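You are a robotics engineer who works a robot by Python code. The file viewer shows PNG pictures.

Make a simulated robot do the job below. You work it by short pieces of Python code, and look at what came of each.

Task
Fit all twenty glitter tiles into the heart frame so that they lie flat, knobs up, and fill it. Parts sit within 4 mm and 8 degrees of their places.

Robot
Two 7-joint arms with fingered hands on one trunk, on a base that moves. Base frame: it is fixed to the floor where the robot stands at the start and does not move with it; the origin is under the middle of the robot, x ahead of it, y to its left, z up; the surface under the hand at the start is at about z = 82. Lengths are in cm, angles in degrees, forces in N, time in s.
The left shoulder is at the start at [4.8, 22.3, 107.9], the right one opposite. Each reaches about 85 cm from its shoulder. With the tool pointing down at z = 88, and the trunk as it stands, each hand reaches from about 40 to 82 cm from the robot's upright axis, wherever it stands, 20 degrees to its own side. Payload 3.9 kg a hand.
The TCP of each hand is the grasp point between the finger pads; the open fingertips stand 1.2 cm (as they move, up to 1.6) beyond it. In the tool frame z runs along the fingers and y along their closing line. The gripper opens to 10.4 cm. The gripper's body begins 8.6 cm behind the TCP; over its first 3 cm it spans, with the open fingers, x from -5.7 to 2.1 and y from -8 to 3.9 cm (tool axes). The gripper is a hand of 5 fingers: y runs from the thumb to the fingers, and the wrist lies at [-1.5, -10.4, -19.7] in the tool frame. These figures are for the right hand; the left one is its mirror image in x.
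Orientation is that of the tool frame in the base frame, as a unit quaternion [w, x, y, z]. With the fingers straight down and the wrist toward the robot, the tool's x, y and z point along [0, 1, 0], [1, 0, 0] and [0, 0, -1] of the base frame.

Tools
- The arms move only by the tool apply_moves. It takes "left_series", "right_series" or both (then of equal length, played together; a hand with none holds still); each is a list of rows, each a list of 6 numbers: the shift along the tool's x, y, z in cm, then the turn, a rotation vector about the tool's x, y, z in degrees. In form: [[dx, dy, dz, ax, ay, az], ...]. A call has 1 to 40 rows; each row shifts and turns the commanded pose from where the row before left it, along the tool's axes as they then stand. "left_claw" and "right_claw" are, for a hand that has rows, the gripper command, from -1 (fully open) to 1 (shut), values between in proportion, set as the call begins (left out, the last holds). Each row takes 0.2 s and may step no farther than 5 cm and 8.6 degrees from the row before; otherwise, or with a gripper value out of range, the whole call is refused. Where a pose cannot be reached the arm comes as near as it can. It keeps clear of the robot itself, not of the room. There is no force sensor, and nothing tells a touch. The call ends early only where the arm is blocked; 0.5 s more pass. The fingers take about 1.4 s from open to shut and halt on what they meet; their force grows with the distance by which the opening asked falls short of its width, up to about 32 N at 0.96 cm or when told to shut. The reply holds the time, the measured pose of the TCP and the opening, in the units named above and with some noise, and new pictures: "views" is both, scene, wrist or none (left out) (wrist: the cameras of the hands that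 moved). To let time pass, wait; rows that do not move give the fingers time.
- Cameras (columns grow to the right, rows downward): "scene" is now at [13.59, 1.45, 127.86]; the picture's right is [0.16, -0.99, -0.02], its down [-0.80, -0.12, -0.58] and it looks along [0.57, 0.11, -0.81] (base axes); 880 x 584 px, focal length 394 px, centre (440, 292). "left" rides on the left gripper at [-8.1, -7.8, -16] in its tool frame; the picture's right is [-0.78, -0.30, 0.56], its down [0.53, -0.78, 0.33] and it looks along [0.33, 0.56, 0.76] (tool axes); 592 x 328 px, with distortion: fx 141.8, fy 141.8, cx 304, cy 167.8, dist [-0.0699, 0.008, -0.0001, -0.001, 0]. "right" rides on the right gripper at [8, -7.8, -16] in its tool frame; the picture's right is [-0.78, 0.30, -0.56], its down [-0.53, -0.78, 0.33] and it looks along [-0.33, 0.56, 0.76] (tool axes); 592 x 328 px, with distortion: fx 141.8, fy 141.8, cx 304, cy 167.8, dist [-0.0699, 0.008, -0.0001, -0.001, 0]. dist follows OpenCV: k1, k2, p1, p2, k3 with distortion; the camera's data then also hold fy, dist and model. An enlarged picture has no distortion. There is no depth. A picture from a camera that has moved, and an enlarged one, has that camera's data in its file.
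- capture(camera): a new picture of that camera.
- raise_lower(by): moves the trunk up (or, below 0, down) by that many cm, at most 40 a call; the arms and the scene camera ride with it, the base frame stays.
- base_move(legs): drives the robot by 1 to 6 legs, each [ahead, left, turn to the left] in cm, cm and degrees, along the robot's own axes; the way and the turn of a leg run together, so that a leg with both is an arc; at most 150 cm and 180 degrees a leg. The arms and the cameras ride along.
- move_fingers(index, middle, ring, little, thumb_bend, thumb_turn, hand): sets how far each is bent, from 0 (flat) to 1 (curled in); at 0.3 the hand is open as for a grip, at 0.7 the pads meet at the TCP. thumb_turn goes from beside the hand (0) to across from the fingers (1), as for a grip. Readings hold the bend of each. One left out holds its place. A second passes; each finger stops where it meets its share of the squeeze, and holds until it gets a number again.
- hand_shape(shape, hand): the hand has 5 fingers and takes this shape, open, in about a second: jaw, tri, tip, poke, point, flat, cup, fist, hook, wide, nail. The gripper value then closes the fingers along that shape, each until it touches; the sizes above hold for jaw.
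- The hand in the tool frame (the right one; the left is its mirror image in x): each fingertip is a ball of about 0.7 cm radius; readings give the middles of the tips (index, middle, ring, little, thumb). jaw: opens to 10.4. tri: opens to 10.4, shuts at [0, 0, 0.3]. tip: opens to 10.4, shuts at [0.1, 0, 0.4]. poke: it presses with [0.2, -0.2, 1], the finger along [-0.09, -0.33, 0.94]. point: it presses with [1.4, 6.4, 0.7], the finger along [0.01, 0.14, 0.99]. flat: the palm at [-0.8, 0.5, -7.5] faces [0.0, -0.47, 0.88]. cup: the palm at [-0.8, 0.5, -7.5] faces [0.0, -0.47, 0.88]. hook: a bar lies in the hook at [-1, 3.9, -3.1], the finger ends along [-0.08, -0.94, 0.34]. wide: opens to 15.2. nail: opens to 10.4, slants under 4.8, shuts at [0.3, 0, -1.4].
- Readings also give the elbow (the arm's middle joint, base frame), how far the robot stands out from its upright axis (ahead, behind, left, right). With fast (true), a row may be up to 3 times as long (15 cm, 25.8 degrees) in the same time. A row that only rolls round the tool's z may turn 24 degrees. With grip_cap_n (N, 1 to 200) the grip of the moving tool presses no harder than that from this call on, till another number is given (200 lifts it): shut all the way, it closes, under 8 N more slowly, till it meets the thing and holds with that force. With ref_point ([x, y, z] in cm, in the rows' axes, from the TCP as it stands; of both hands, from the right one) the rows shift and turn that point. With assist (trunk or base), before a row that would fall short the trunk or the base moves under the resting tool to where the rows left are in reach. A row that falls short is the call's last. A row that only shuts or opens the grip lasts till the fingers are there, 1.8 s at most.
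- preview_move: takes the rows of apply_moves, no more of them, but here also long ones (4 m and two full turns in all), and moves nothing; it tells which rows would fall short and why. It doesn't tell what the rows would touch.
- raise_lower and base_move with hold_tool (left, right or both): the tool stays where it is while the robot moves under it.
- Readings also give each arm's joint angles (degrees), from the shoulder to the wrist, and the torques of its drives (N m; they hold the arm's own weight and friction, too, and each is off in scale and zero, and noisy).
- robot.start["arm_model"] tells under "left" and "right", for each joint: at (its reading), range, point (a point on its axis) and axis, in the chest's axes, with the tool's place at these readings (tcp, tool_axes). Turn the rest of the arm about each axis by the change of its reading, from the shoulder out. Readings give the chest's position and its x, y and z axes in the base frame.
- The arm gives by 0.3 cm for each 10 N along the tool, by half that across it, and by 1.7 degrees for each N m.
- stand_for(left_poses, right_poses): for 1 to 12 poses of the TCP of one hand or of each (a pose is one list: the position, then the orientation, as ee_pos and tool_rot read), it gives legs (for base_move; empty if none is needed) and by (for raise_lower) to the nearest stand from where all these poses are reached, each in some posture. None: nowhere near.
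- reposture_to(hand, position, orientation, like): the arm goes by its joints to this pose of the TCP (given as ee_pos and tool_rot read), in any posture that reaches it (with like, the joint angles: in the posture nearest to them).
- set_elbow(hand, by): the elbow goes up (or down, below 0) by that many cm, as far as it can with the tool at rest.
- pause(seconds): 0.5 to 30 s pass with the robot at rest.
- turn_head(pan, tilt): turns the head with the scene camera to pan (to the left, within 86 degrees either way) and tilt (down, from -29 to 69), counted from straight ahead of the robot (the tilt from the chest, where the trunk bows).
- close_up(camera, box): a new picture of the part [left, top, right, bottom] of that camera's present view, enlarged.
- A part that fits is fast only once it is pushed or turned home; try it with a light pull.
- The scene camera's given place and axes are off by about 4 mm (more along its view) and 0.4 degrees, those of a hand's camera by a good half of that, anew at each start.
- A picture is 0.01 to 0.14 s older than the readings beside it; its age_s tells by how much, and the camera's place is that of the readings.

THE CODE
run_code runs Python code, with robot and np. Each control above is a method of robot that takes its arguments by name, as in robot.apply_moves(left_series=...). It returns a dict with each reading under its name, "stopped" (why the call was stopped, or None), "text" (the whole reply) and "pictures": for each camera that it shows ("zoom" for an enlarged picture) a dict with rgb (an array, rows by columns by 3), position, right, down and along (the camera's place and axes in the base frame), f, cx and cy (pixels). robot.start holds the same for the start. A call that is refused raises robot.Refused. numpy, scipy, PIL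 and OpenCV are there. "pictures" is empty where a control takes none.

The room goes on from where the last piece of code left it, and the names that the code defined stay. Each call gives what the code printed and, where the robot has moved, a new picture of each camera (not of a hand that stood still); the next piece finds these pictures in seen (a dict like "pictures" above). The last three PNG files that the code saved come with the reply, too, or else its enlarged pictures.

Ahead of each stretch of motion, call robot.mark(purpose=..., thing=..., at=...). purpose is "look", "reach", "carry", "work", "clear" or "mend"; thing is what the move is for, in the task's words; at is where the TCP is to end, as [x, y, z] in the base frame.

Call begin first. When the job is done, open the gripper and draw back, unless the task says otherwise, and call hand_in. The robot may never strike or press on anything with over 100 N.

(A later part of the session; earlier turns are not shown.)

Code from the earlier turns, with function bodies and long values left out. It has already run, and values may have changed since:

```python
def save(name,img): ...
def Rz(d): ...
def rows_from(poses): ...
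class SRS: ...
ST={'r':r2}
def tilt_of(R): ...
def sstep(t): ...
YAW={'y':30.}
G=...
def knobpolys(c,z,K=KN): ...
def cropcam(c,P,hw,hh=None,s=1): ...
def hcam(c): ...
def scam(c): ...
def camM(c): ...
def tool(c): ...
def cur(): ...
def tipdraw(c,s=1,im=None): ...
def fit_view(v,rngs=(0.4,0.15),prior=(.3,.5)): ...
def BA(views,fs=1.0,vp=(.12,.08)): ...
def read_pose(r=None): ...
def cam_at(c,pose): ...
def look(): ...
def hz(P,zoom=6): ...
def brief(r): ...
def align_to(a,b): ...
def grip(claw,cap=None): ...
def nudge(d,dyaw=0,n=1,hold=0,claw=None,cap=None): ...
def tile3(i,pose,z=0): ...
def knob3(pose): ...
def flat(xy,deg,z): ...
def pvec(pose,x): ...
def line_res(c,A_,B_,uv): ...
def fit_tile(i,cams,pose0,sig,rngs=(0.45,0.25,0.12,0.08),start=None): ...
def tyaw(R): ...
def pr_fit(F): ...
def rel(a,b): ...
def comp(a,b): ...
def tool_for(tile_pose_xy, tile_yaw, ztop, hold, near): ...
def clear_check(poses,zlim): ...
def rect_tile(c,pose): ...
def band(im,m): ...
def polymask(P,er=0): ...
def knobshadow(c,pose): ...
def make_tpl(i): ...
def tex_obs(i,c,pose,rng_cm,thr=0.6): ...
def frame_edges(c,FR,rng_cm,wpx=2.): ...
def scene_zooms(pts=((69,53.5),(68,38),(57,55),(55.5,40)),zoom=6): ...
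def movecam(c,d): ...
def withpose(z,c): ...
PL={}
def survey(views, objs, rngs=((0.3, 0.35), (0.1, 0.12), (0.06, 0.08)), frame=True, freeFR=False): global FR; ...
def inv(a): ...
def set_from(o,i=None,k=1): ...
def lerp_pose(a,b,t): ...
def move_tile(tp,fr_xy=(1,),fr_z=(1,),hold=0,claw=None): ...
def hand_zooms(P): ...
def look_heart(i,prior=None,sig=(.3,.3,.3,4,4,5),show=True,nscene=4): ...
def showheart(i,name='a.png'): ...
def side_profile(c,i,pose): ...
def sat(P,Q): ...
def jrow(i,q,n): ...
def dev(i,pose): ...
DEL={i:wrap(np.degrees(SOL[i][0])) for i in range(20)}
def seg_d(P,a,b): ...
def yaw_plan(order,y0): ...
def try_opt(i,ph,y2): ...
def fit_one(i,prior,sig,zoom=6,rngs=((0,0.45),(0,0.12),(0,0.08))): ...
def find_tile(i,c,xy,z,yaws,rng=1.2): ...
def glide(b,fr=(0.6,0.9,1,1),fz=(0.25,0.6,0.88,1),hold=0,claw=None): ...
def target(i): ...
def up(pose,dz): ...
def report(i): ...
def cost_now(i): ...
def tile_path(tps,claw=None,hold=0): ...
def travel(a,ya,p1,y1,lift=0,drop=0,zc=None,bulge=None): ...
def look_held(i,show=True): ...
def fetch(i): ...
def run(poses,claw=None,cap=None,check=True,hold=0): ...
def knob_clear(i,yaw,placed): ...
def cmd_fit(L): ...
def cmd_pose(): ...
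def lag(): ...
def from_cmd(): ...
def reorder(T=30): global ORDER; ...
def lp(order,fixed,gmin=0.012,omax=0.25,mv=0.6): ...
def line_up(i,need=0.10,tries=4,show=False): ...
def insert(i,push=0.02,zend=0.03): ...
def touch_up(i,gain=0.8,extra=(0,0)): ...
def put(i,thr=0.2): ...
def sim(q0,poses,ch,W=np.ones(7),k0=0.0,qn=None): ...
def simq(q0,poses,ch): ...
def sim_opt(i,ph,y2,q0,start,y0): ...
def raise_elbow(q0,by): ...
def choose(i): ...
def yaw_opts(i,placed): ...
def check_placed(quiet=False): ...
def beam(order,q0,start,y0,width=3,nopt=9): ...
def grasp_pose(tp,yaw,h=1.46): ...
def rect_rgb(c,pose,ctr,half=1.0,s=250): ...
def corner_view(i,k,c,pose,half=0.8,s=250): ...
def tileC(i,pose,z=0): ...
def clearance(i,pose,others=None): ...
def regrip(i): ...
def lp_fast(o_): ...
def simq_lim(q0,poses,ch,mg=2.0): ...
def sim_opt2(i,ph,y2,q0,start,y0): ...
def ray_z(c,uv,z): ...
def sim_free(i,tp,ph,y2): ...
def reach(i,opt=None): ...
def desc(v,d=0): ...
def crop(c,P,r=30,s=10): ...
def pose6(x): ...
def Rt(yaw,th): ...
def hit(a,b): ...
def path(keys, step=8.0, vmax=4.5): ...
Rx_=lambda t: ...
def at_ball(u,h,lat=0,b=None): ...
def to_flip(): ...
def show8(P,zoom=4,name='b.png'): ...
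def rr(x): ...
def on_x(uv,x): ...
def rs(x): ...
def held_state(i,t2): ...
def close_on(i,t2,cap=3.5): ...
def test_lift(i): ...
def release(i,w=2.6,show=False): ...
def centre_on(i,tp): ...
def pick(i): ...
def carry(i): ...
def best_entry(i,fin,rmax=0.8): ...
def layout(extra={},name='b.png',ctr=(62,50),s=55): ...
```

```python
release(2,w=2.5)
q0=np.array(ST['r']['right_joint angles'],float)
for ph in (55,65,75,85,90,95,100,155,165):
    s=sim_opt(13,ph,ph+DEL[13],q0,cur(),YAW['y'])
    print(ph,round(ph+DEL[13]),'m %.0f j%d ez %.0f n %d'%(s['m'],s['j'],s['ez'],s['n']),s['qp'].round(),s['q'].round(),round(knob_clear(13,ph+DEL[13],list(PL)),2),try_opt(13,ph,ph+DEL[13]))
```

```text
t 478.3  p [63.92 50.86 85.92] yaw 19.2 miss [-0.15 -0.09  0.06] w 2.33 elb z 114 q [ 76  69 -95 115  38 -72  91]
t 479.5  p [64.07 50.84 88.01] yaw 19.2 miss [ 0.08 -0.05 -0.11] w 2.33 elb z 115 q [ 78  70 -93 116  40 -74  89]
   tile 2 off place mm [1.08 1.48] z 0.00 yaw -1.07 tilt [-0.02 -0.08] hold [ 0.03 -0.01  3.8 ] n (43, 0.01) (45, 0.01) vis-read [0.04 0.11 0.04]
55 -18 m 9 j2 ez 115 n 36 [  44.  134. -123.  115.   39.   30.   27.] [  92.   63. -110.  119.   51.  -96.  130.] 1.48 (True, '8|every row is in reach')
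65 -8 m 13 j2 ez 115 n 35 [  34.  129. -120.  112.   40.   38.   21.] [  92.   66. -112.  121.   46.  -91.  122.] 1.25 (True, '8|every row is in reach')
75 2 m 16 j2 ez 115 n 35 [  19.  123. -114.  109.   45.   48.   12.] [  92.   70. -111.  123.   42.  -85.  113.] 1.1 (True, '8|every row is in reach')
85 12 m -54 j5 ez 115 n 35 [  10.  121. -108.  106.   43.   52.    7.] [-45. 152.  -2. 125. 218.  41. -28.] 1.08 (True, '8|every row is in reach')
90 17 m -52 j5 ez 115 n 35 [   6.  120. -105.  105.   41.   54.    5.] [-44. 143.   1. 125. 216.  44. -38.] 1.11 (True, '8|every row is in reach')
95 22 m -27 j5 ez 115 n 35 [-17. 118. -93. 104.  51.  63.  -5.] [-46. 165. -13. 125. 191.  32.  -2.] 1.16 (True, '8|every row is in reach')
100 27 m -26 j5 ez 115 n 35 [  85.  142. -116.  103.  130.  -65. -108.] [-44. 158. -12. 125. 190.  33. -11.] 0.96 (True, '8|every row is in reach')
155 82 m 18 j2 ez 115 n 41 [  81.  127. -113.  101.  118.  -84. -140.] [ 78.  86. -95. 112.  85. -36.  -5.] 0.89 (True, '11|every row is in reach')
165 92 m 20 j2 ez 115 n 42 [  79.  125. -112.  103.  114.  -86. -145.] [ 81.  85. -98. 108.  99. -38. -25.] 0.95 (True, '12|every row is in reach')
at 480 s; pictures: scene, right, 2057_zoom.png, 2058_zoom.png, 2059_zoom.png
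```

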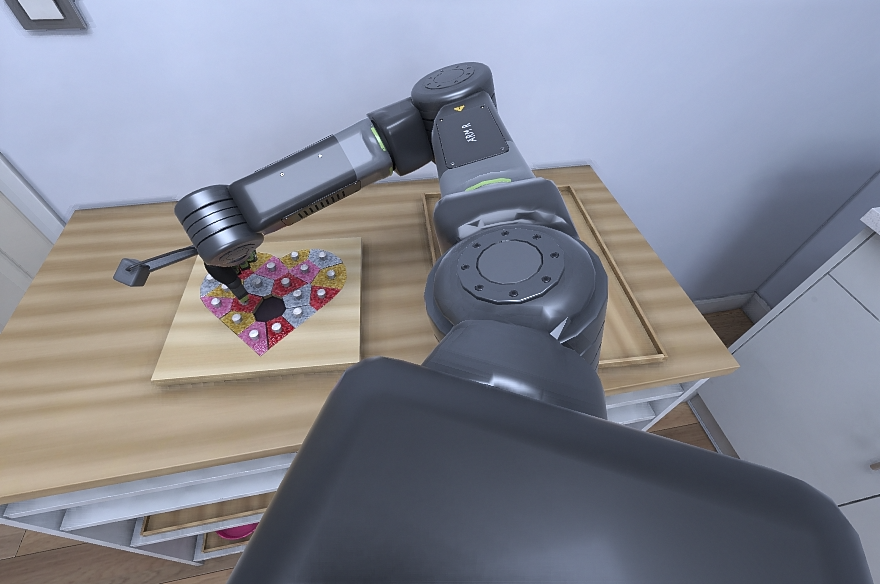

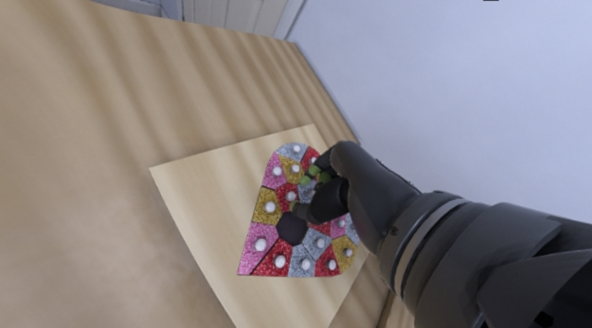

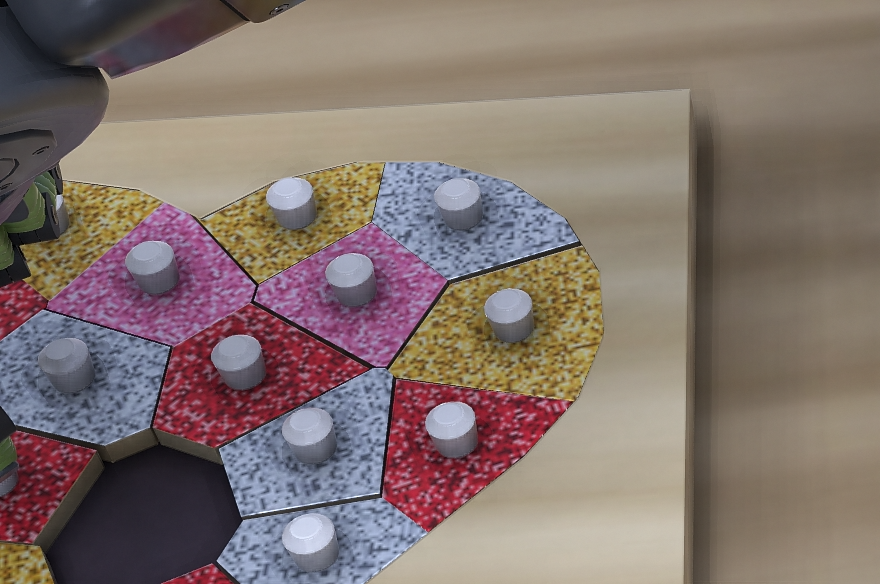

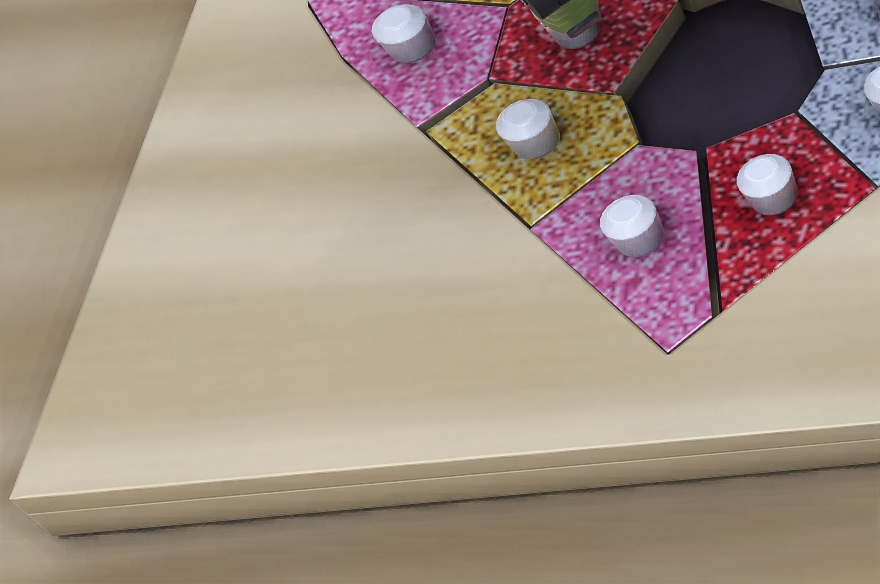

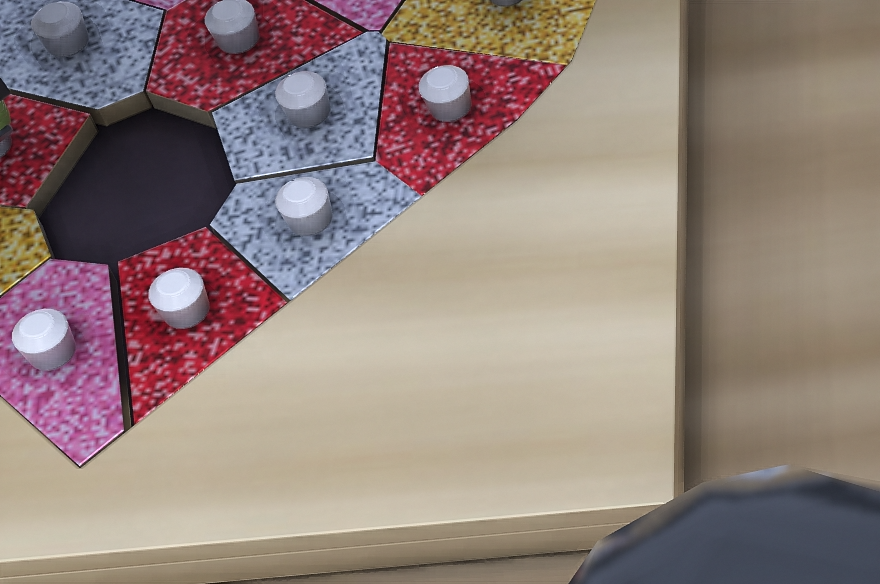

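```python
ORDER=list(PL)+[13]
reach(13,opt=(65,65+DEL[13]));check_placed();pick(13)
```

```text
t 483.7  p [50.32  6.76 86.62] yaw 64.7 miss [0.25 0.09 0.09] w 2.23 elb z 135 q [  35  132 -118  113   36   37   26]
open tips [0.06, 1.89, 0.4] [0.06, -2.03, 0.31] [0.6, 0.93, 0.95, 0.96, 0.62, 1.0]
   in tray: off [-0.03  0.64 -0.18] mm, yaw -0.1 (75, 0.01)
   placed (mm,mm,deg): {10: (0.9, 0.0, -0.1), 12: (-0.3, -0.4, -0.2), 17: (0.3, -0.6, 0.4), 19: (1.2, -0.8, 0.0), 15: (0.5, -0.6, 0.3), 16: (0.2, -0.8, -0.0), 6: (-0.3, -1.3, -0.5), 9: (1.1, -1.6, -0.1), 11: (1.4, -0.0, -0.7), 3: (1.9, 0.6, -0.6), 1: (1.2, -0.3, -0.2), 7: (1.1, -0.4, -0.1), 5: (1.2, -0.8, 0.7), 14: (0.6, -1.6, -0.0), 18: (0.7, -1.5, 0.4), 4: (0.2, 0.2, 0.5), 8: (0.4, -0.2, 0.1), 0: (1.6, 0.8, -1.1), 2: (1.1, 1.5, -1.1)}
t 484.8  p [50.11  6.69 84.98] yaw 65.3 miss [-0.09 -0.08  0.17] w 2.23 elb z 133 q [  38  129 -120  112   36   35   24]
   knob in the open pinch [ 0.04 -0.1   1.49] (61, 0.02) [0.06, 1.89, 0.4] [0.06, -2.03, 0.31]
   held [0.04 0.03 1.48] turned -0.6 tilt [-0.04 -0.1 ] (52, 0.02) tips [0.16, 1.13, 0.5] [0.04, -1.28, 0.41] apart 2.41 [0.65, 0.97, 0.99, 1.0, 0.68, 1.0] 0.35 486.6
t 488.0  p [49.92  6.65 85.68] yaw 65.4 miss [-0.18 -0.04 -0.22] w 0.33 elb z 134 q [  36  130 -119  113   36   36   25]
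   held [0.03 0.04 1.5 ] turned -0.4 tilt [-0.57  0.57] (52, 0.03) tips [0.16, 1.13, 0.5] [0.04, -1.28, 0.41] apart 2.41 [0.65, 0.97, 0.99, 1.0, 0.68, 1.0] 0.33 488.0
   creep [-0.    0.01  0.01]
at 488 s; pictures: scene, right, 2081_zoom.png, 2084_zoom.png, 2087_zoom.png
```

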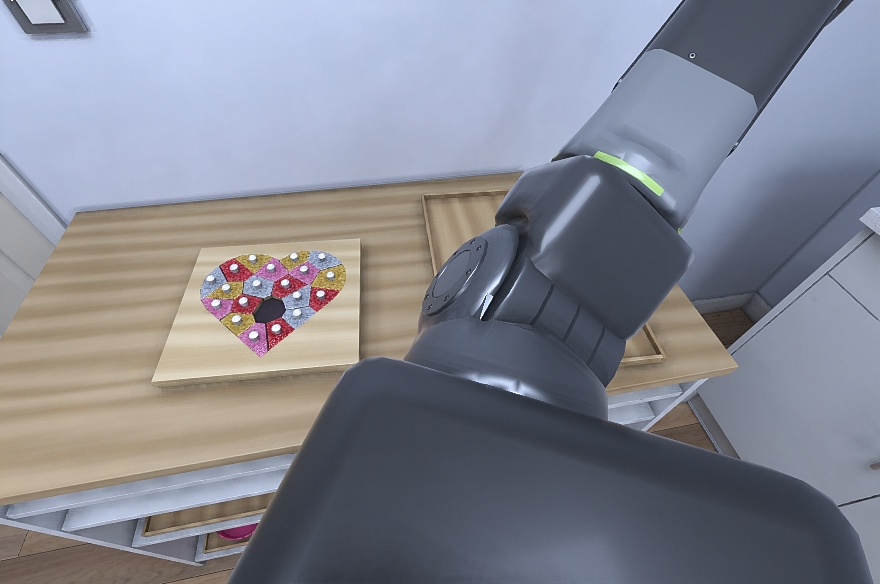

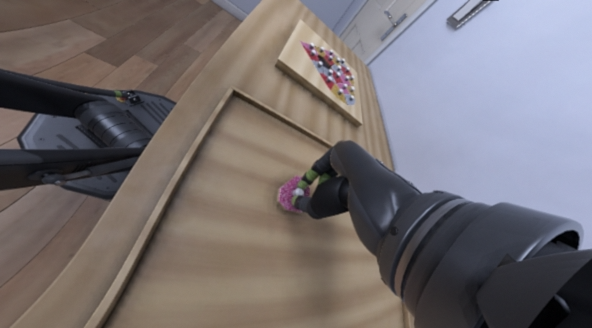

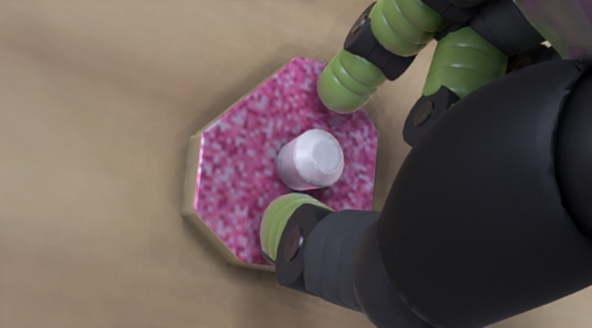

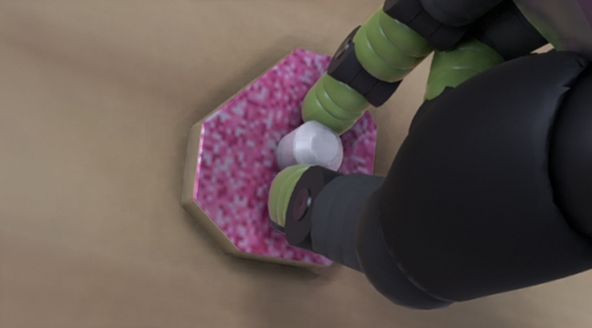

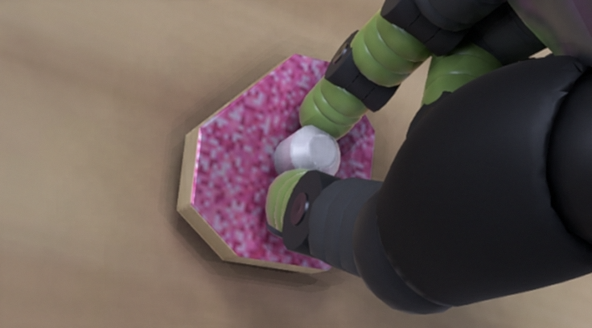

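```python
carry(13)
from scipy.optimize import minimize
t=ST['tg'];f0=t['ins'];mk=lambda x:flat(f0[0][:2]+x[:2],tyaw(f0[1])+x[2]*10,G['zr'])
s=minimize(lambda x:-min(clearance(13,mk(x)).values()),np.zeros(3),method='Nelder-Mead',options=dict(initial_simplex=np.vstack([np.zeros(3),np.eye(3)*0.04]),xatol=1e-3,fatol=1e-4))
t['ins']=t['fin']=mk(s.x);t['q']=np.zeros(2);t['c']=-s.fun;print(dev(13,t['ins'])*[10,10,1],{j:round(float(v)*10,1) for j,v in clearance(13,t['ins']).items() if v<0.5})
```

```text
target mm/deg [ 0.78 -0.38  0.1 ] entry offset [0. 0.] clearance 1.0 plan 0.27 least later 1.2
   path z [85.7, 86.1, 86.9, 87.2, 87.2, 87.2, 87.2, 87.3, 88.1, 88.5, 88.5, 88.5, 88.5, 88.4, 87.9, 87.3, 87.0]
   y [6.7, 6.7, 7.2, 9.0, 12.1, 15.9, 19.9, 24.0, 28.3, 32.8, 37.2, 41.7, 44.8, 46.6, 47.1, 47.1, 47.1]
t 492.3  p [61.45 47.16 87.04] yaw -7.3 miss [0.04 0.09 0.07] w 0.31 elb z 116 q [  85   67 -105  121   43  -90  120]
   tile 13 off place mm [ 1.18 -0.17] z 1.31 yaw 0.07 tilt [-1.48  0.88] hold [0.01 0.06 1.57] n (62, 0.03) (54, 0.01) vis-read [0.11 0.06 0.09]
   clearance mm {1: 0.5, 7: 0.8, 5: 1.5, 14: 2.5, 18: 1.9, 4: 2.3, 8: 1.1, 2: 2.1} bottom 0.43
[ 0.68 -0.59  0.24] {1: 1.2, 7: 1.2, 5: 1.3, 14: 1.8, 18: 1.2, 4: 1.8, 8: 1.3, 2: 2.7}
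at 492 s; pictures: scene, right, 2100_zoom.png, 2101_zoom.png, 2102_zoom.png
```

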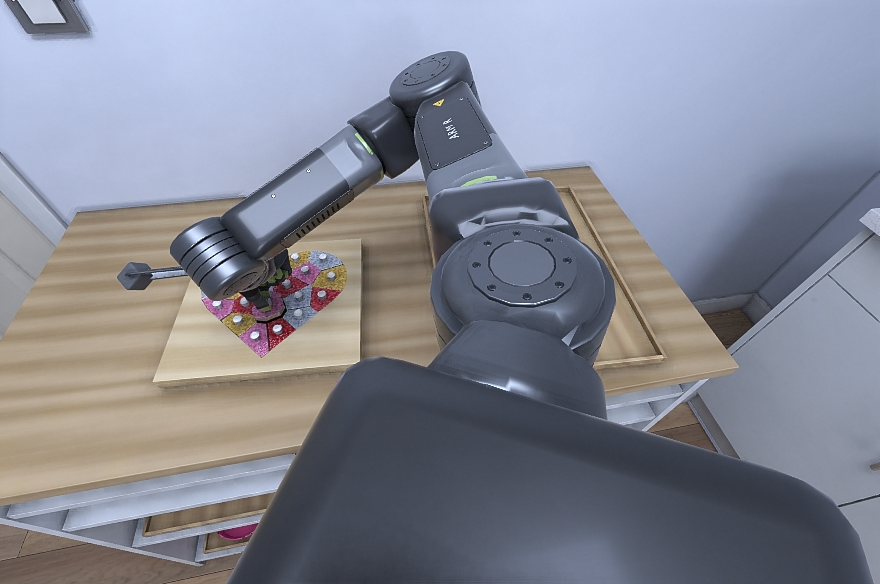

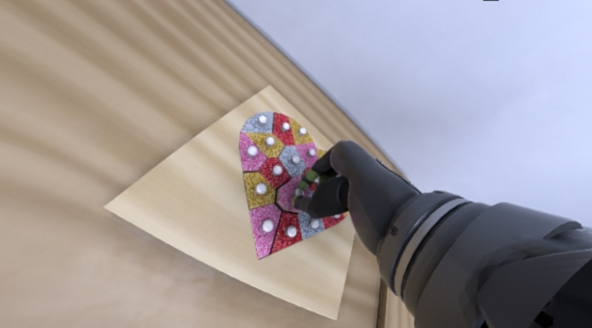

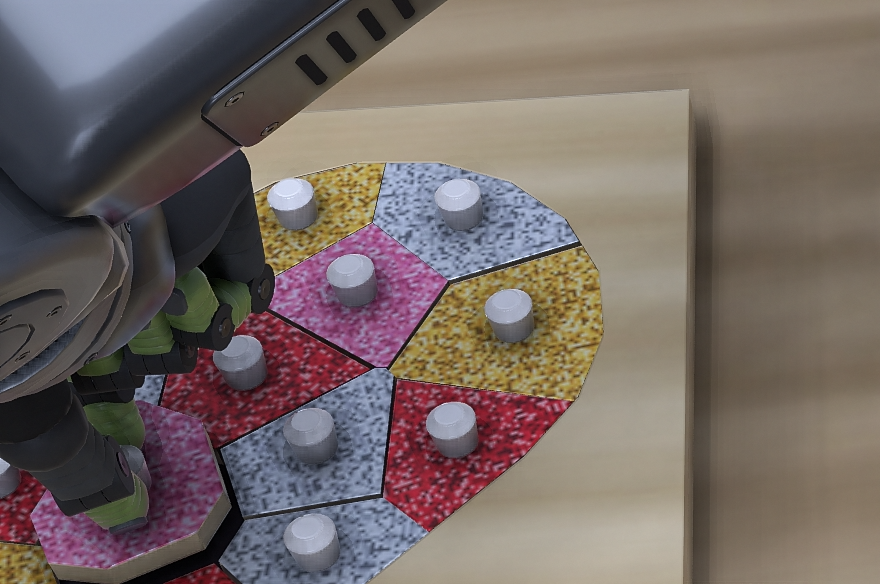

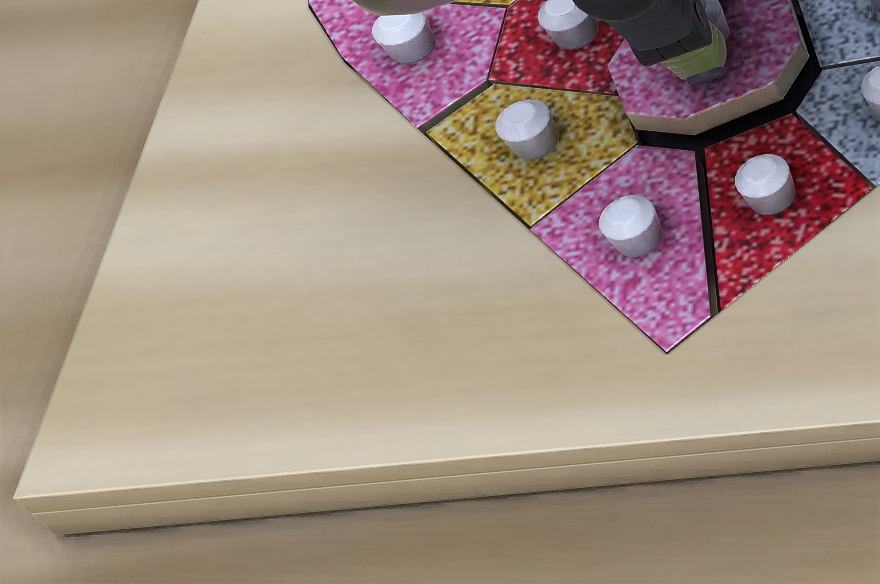

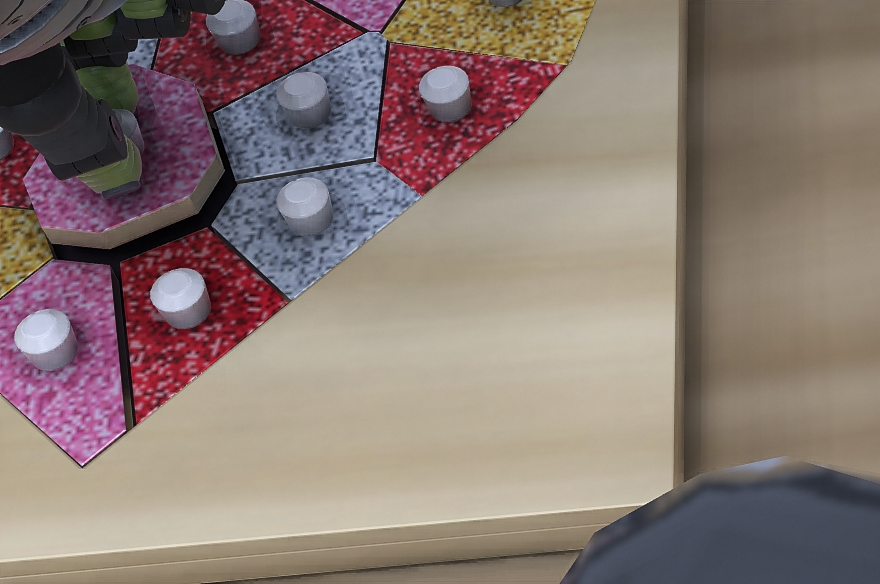

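```python
ok=line_up(13,need=0.06,tries=3);print(ok)
if ok: insert(13)
```

```text
t 492.9  p [61.45 47.22 86.97] yaw -7.2 miss [-0.11  0.03  0.1 ] w 0.31 elb z 116 q [  84   67 -105  120   44  -89  119]
   tile 13 off place mm [0.16 0.29] z 1.11 yaw -0.57 tilt [-0.03  0.3 ] hold [0.03 0.05 1.56] n (63, 0.04) (54, 0.02) vis-read [ 0.05  0.02 -0.05]
   clearance mm {1: 1.7, 7: 2.0, 5: 2.0, 14: 2.3, 18: 0.7, 4: 0.9, 8: 0.1, 2: 2.6} bottom 0.30
t 493.3  p [61.42 47.03 86.79] yaw -6.2 miss [-0.12 -0.14  0.  ] w 0.31 elb z 116 q [  84   68 -105  120   43  -88  119]
   tile 13 off place mm [0.17 0.17] z 0.93 yaw 0.21 tilt [ 0.05 -0.46] hold [0.03 0.05 1.58] n (62, 0.03) (55, 0.04) vis-read [ 0.08  0.18 -0.03]
   clearance mm {1: 1.5, 7: 2.2, 5: 2.2, 14: 2.2, 18: 0.8, 4: 1.0, 8: 0.3, 2: 2.3} bottom 0.11
t 493.8  p [61.44 47.03 86.8 ] yaw -6.2 miss [-0.1  -0.14 -0.01] w 0.31 elb z 116 q [  84   68 -105  120   43  -88  118]
   tile 13 off place mm [ 0.18 -0.32] z 0.90 yaw 0.47 tilt [0.07 0.09] hold [0.03 0.05 1.56] n (62, 0.04) (54, 0.02) vis-read [ 0.06  0.14 -0.08]
   clearance mm {1: 1.6, 7: 1.9, 5: 1.6, 14: 1.7, 18: 0.7, 4: 1.2, 8: 1.0, 2: 2.7} bottom 0.10
True
t 494.9  p [61.68 47.04 85.82] yaw -6.2 miss [ 0.13 -0.1  -0.02] w 0.31 elb z 116 q [  83   67 -105  119   42  -87  119]
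   tile 13 off place mm [ 1.76 -0.92] z 0.04 yaw 0.37 tilt [-0.04  0.28] hold [0.03 0.05 1.56] n (62, 0.03) (55, 0.02) vis-read [-0.02  0.08  0.03]
   clearance mm {1: 0.2, 7: 0.4, 5: 0.8, 14: 2.1, 18: 2.2, 4: 2.9, 8: 1.9, 2: 2.4} bottom -0.77
at 495 s; pictures: scene, right, a.png
```

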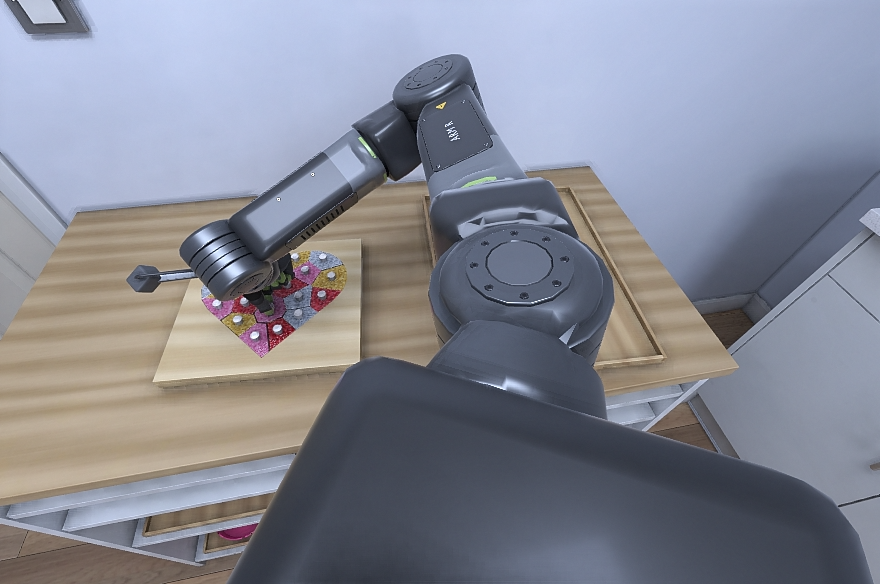

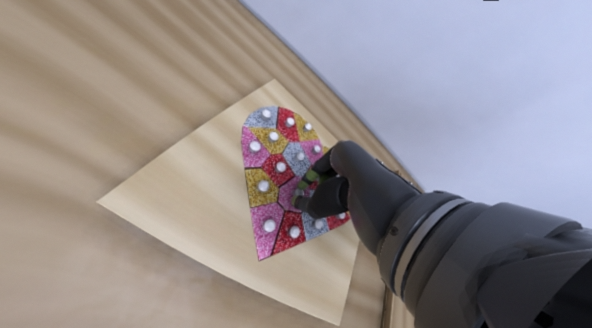

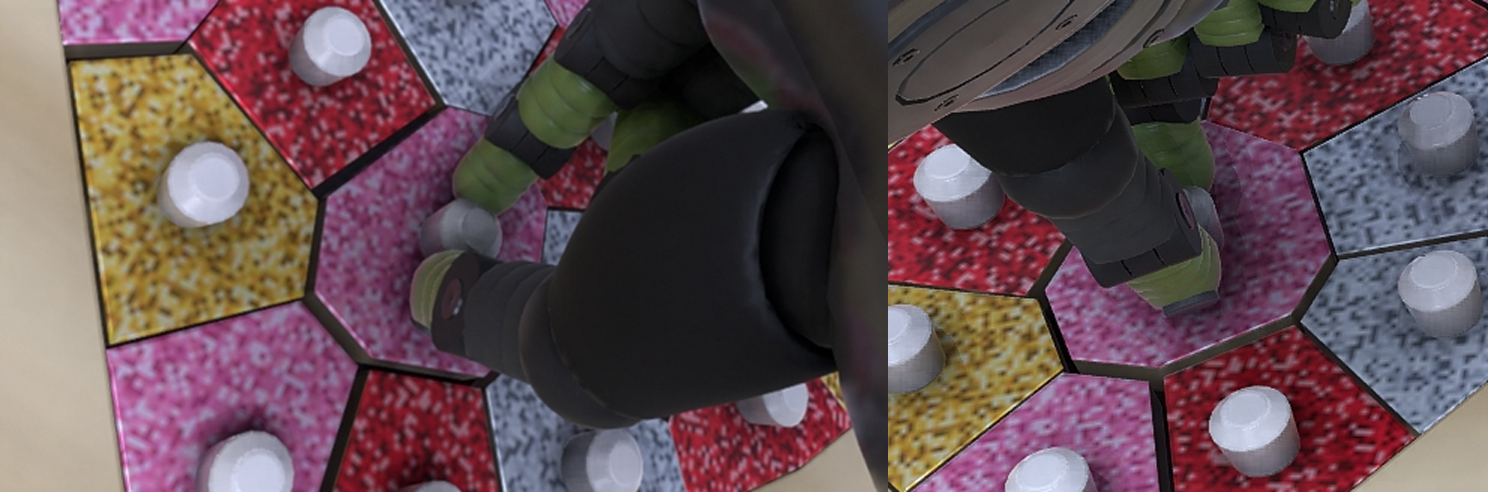

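```python
release(13)
E_=np.array([58,20,101.]);robot.mark(purpose='clear',thing='heart frame',at=[*map(float,E_)])
p,R=cur();ps=[(p,R)];N=12
for k in range(1,N+1):
    u=k/N;s=float(sstep(np.array((u-0.12)/0.88)));sz=float(sstep(np.array(u/0.8)))
    ps.append((np.r_[p[:2]+(E_[:2]-p[:2])*s,p[2]+(E_[2]-p[2])*(0.8*sz+0.2*min(1,u/0.5))],Rz(-25*s)@R))
rows=np.array(rows_from(ps));print(np.linalg.norm(rows[:,:3],axis=1).round(1),[round(float(x[0][2]),1) for x in ps])
run(ps,claw=-1)
check_placed()
```

```text
t 496.9  p [61.53 46.91 85.89] yaw -6.2 miss [-0.13 -0.21 -0.01] w 2.64 elb z 116 q [  83   67 -105  120   42  -87  119]
t 498.1  p [61.61 46.89 88.2 ] yaw -6.2 miss [ 0.03 -0.01  0.11] w 2.63 elb z 116 q [  85   68 -103  121   45  -89  117]
   tile 13 off place mm [ 1.73 -1.2 ] z 0.00 yaw 0.31 tilt [ 0.01 -0.  ] hold [-0.04 -0.05  3.8 ] n (84, 0.01) (75, 0.01) vis-read [ 0.21  0.23 -0.15]
[0.7 1.3 2.2 3.1 3.8 4.2 4.1 3.9 3.5 2.8 1.9 0.7] [88.0, 88.8, 90.1, 91.7, 93.7, 95.7, 97.7, 99.1, 100.2, 100.9, 101.0, 101.0, 101.0]
right hand would fall short: row 10 (row 10: joint 4 at its end (1 is at the shoulder); short by 2.0 cm and 2.0 degrees; the last pose is in reach with the trunk moved by -5.0 cm; with assist the robot looks for a place from which the rows are in reach)
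right fingertips at the last pose, as now bent (base frame): [[59.4, 18.8, 100.3], [57.1, 19.3, 105.6], [55.9, 18.0, 106.3], [55.3, 17.1, 106.9], [55.9, 21.0, 100.5]]
Traceback (most recent call last):
  File "code151", line 8, in <module>
    run(ps,claw=-1)
    ~~~^^^^^^^^^^^^
  File "code63", line 8, in run
    print(pv['text']);raise RuntimeError('not in reach')
                      ^^^^^^^^^^^^^^^^^^^^^^^^^^^^^^^^^^
RuntimeError: not in reach
at 498 s; pictures: scene, right, 2168_zoom.png, 2169_zoom.png, 2170_zoom.png
```

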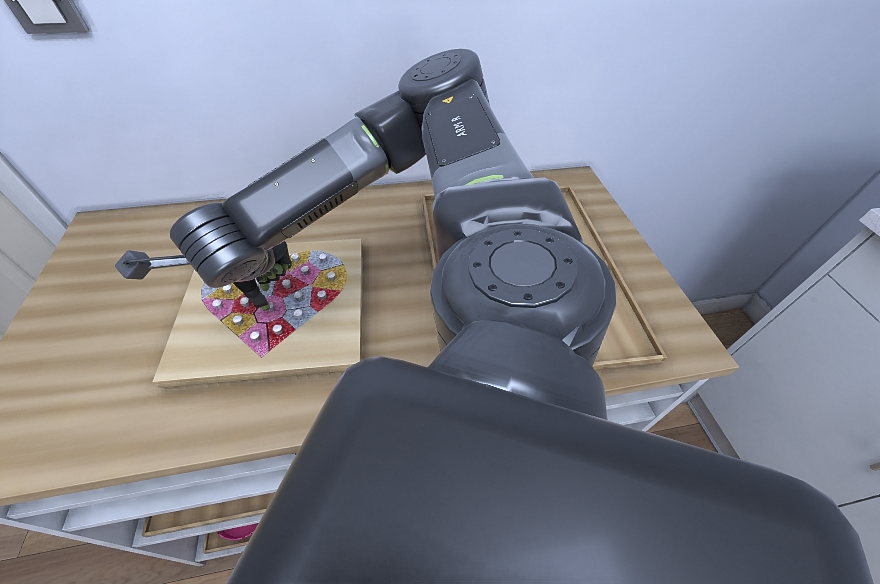

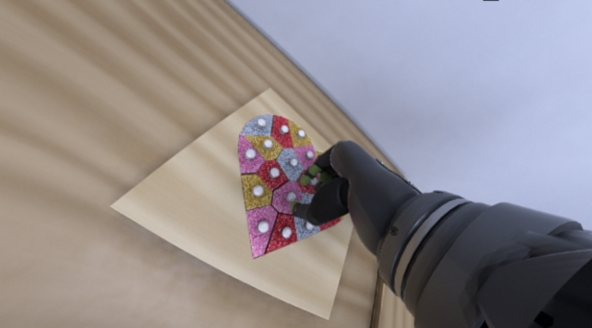

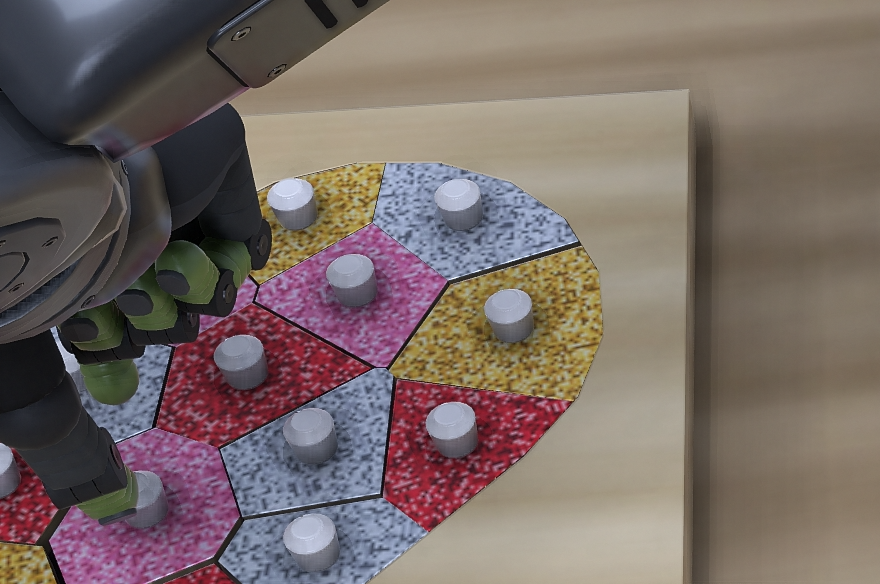

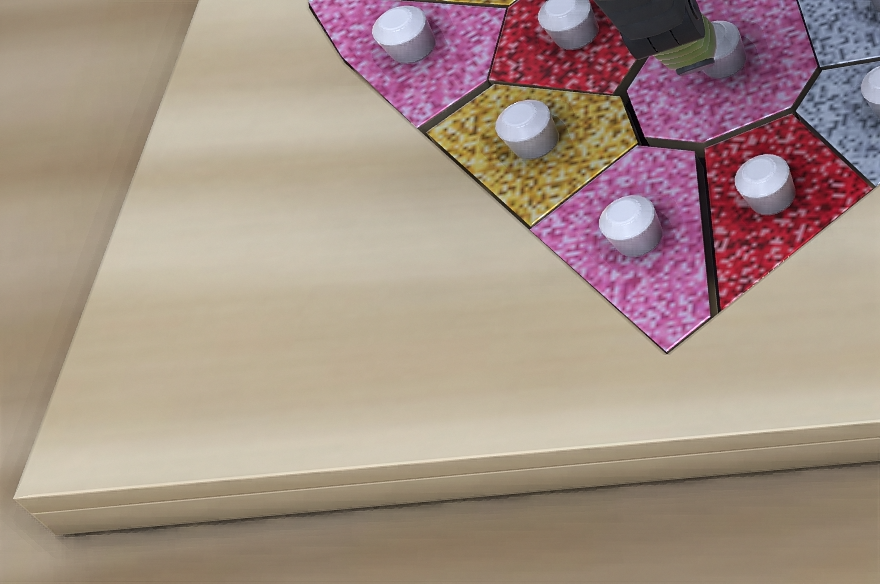

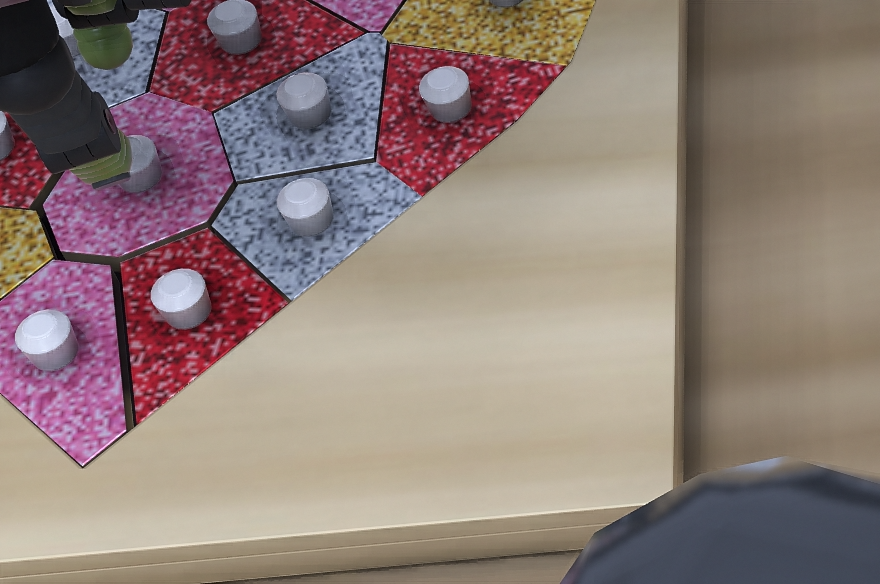

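```python
E_=np.array([65,22,99.]);robot.mark(purpose='clear',thing='heart frame',at=[*map(float,E_)])
p,R=cur();ps=[(p,R)];N=11
for k in range(1,N+1):
    u=k/N;s=float(sstep(np.array((u-0.12)/0.88)));sz=float(sstep(np.array(u/0.8)))
    ps.append((np.r_[p[:2]+(E_[:2]-p[:2])*s,p[2]+(E_[2]-p[2])*(0.75*sz+0.25*min(1,u/0.4))],Rz(-15*s)@R))
run(ps,claw=-1)
check_placed()
SS=ST['SS'];Hs=[hz(np.r_[p_,84.2],4) for p_ in ((68,38),(60,42),(66,46),(58,50),(68,54))]
o=survey([dict(c=scam(SS[0]),ims=SS,sig=[.15]*3+[.1]*3),dict(c=cam_at(Hs[0],read_pose()),ims=Hs,sig=[.3]*3+[.4]*3)],{j:(PL[j],[.3,.3,.3,3,3,3]) for j in PL})
for j in sorted(PL):
    P=o['pose'][j];d=dev(j,P);print(j,'off %.1f mm'%(10*np.linalg.norm(d[:2])),'turn %.1f'%d[2],'z %.2f mm'%(10*(P[0][2]-G['zr'])),'(sd %.2f)'%(10*o['sd'][j][2]),'tilt %.1f'%np.linalg.norm(tilt_of(P[1])),o['st'].get((0,j)),o['st'].get((1,j)))
z=robot.close_up(camera='scene',box=[160,230,380,376])['pictures']['zoom'];save('b.png',z['rgb'])
```

```text
t 501.3  p [64.41 21.6  98.8 ] yaw -21.4 miss [-0.59 -0.4  -0.2 ] w 9.83 elb z 117 q [ 98 117 -93 133  54 -92  87]
   placed (mm,mm,deg): {10: (0.8, 0.0, -0.1), 12: (-0.4, -0.4, -0.2), 17: (0.4, -0.6, 0.3), 19: (1.1, -0.8, 0.0), 15: (0.6, -0.6, 0.3), 16: (0.2, -0.8, -0.0), 6: (-0.3, -1.3, -0.5), 9: (1.1, -1.6, -0.1), 11: (1.4, -0.0, -0.7), 3: (1.9, 0.6, -0.6), 1: (1.2, -0.3, -0.2), 7: (1.2, -0.7, 0.0), 5: (1.2, -0.8, 0.7), 14: (0.6, -1.7, -0.0), 18: (0.7, -1.5, 0.4), 4: (0.2, 0.1, 0.5), 8: (0.4, -0.2, 0.1), 0: (1.6, 0.8, -1.1), 2: (1.0, 1.5, -1.1), 13: (1.7, -1.2, 0.3)}
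0 off 1.7 mm turn -1.0 z 0.10 mm (sd 0.13) tilt 0.0 (47, 0.01) (21, 0.02)
1 off 1.1 mm turn -0.2 z 0.09 mm (sd 0.12) tilt 0.1 (71, 0.02) (79, 0.03)
2 off 1.8 mm turn -1.1 z 0.09 mm (sd 0.13) tilt 0.0 (45, 0.01) (47, 0.03)
3 off 2.0 mm turn -0.6 z 0.11 mm (sd 0.12) tilt 0.0 (49, 0.02) (50, 0.02)
4 off 0.2 mm turn 0.5 z 0.08 mm (sd 0.13) tilt 0.0 (68, 0.02) (56, 0.03)
5 off 1.4 mm turn 0.7 z 0.05 mm (sd 0.14) tilt 0.0 (61, 0.02) (62, 0.01)
6 off 1.4 mm turn -0.4 z 0.11 mm (sd 0.12) tilt 0.1 (63, 0.01) (65, 0.03)
7 off 1.4 mm turn 0.0 z 0.06 mm (sd 0.13) tilt 0.0 (63, 0.01) (74, 0.02)
8 off 0.4 mm turn 0.1 z 0.10 mm (sd 0.13) tilt 0.1 (46, 0.02) (31, 0.02)
9 off 1.9 mm turn -0.1 z 0.12 mm (sd 0.12) tilt 0.0 (87, 0.01) (92, 0.02)
10 off 0.8 mm turn -0.1 z 0.04 mm (sd 0.14) tilt 0.0 (85, 0.01) (94, 0.01)
11 off 1.3 mm turn -0.7 z 0.12 mm (sd 0.12) tilt 0.0 (55, 0.01) (39, 0.02)
12 off 0.6 mm turn -0.2 z 0.01 mm (sd 0.14) tilt 0.0 (124, 0.01) (135, 0.01)
13 off 2.1 mm turn 0.3 z 0.08 mm (sd 0.13) tilt 0.0 (92, 0.01) (96, 0.02)
14 off 1.7 mm turn -0.0 z 0.06 mm (sd 0.14) tilt 0.0 (57, 0.01) (56, 0.02)
15 off 0.8 mm turn 0.3 z 0.03 mm (sd 0.15) tilt 0.0 (61, 0.02) (72, 0.01)
16 off 0.8 mm turn -0.0 z 0.08 mm (sd 0.12) tilt 0.0 (73, 0.02) (83, 0.02)
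17 off 0.7 mm turn 0.4 z 0.07 mm (sd 0.13) tilt 0.0 (60, 0.01) (61, 0.02)
18 off 1.6 mm turn 0.4 z 0.07 mm (sd 0.14) tilt 0.0 (54, 0.02) (57, 0.02)
19 off 1.4 mm turn 0.0 z 0.05 mm (sd 0.13) tilt 0.0 (72, 0.02) (80, 0.02)
at 501 s; pictures: scene, right, b.png
```

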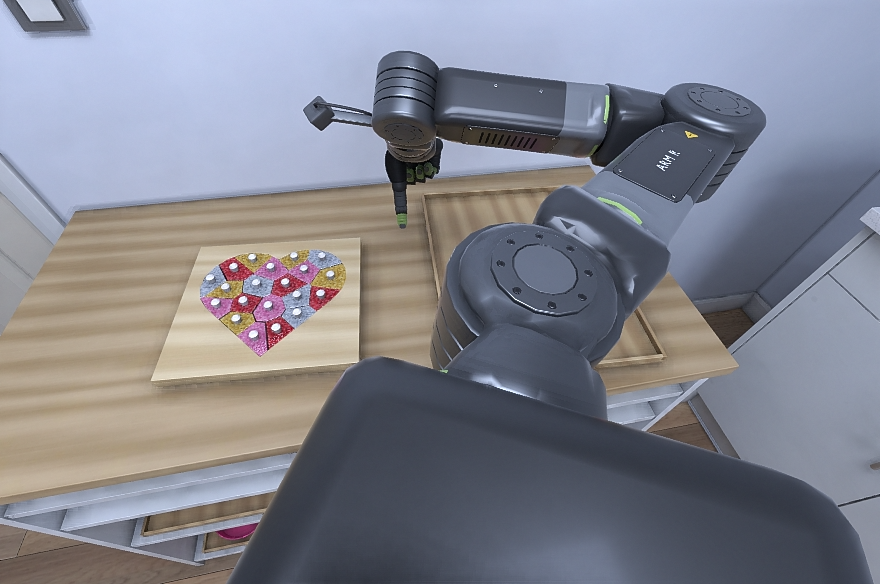

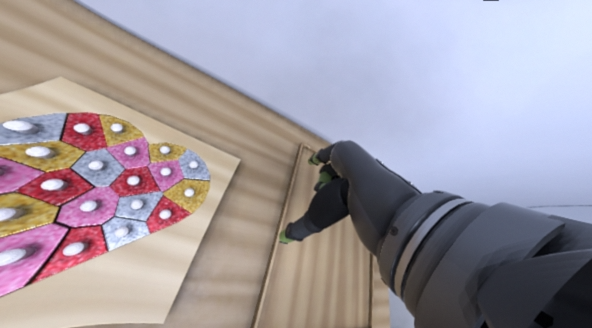

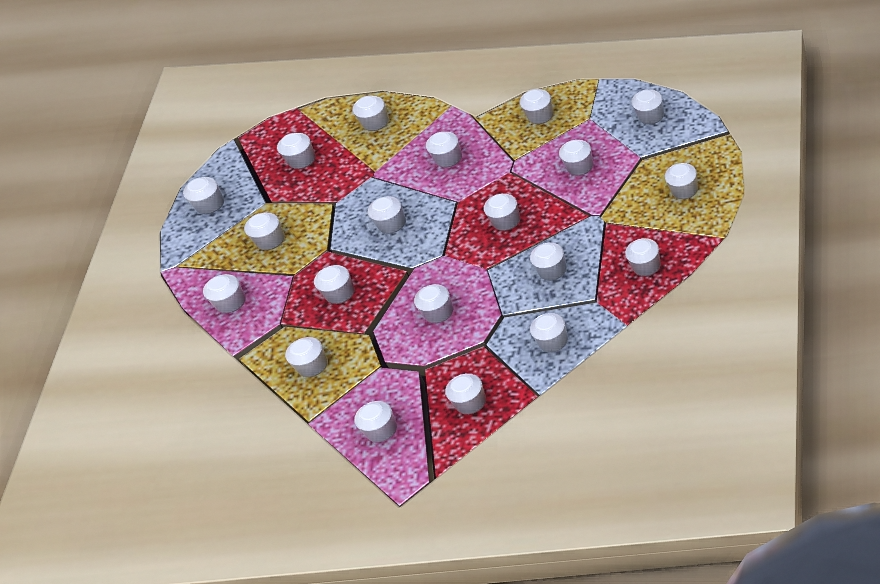

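Request:
hand_in()

```text
Handed in.
```

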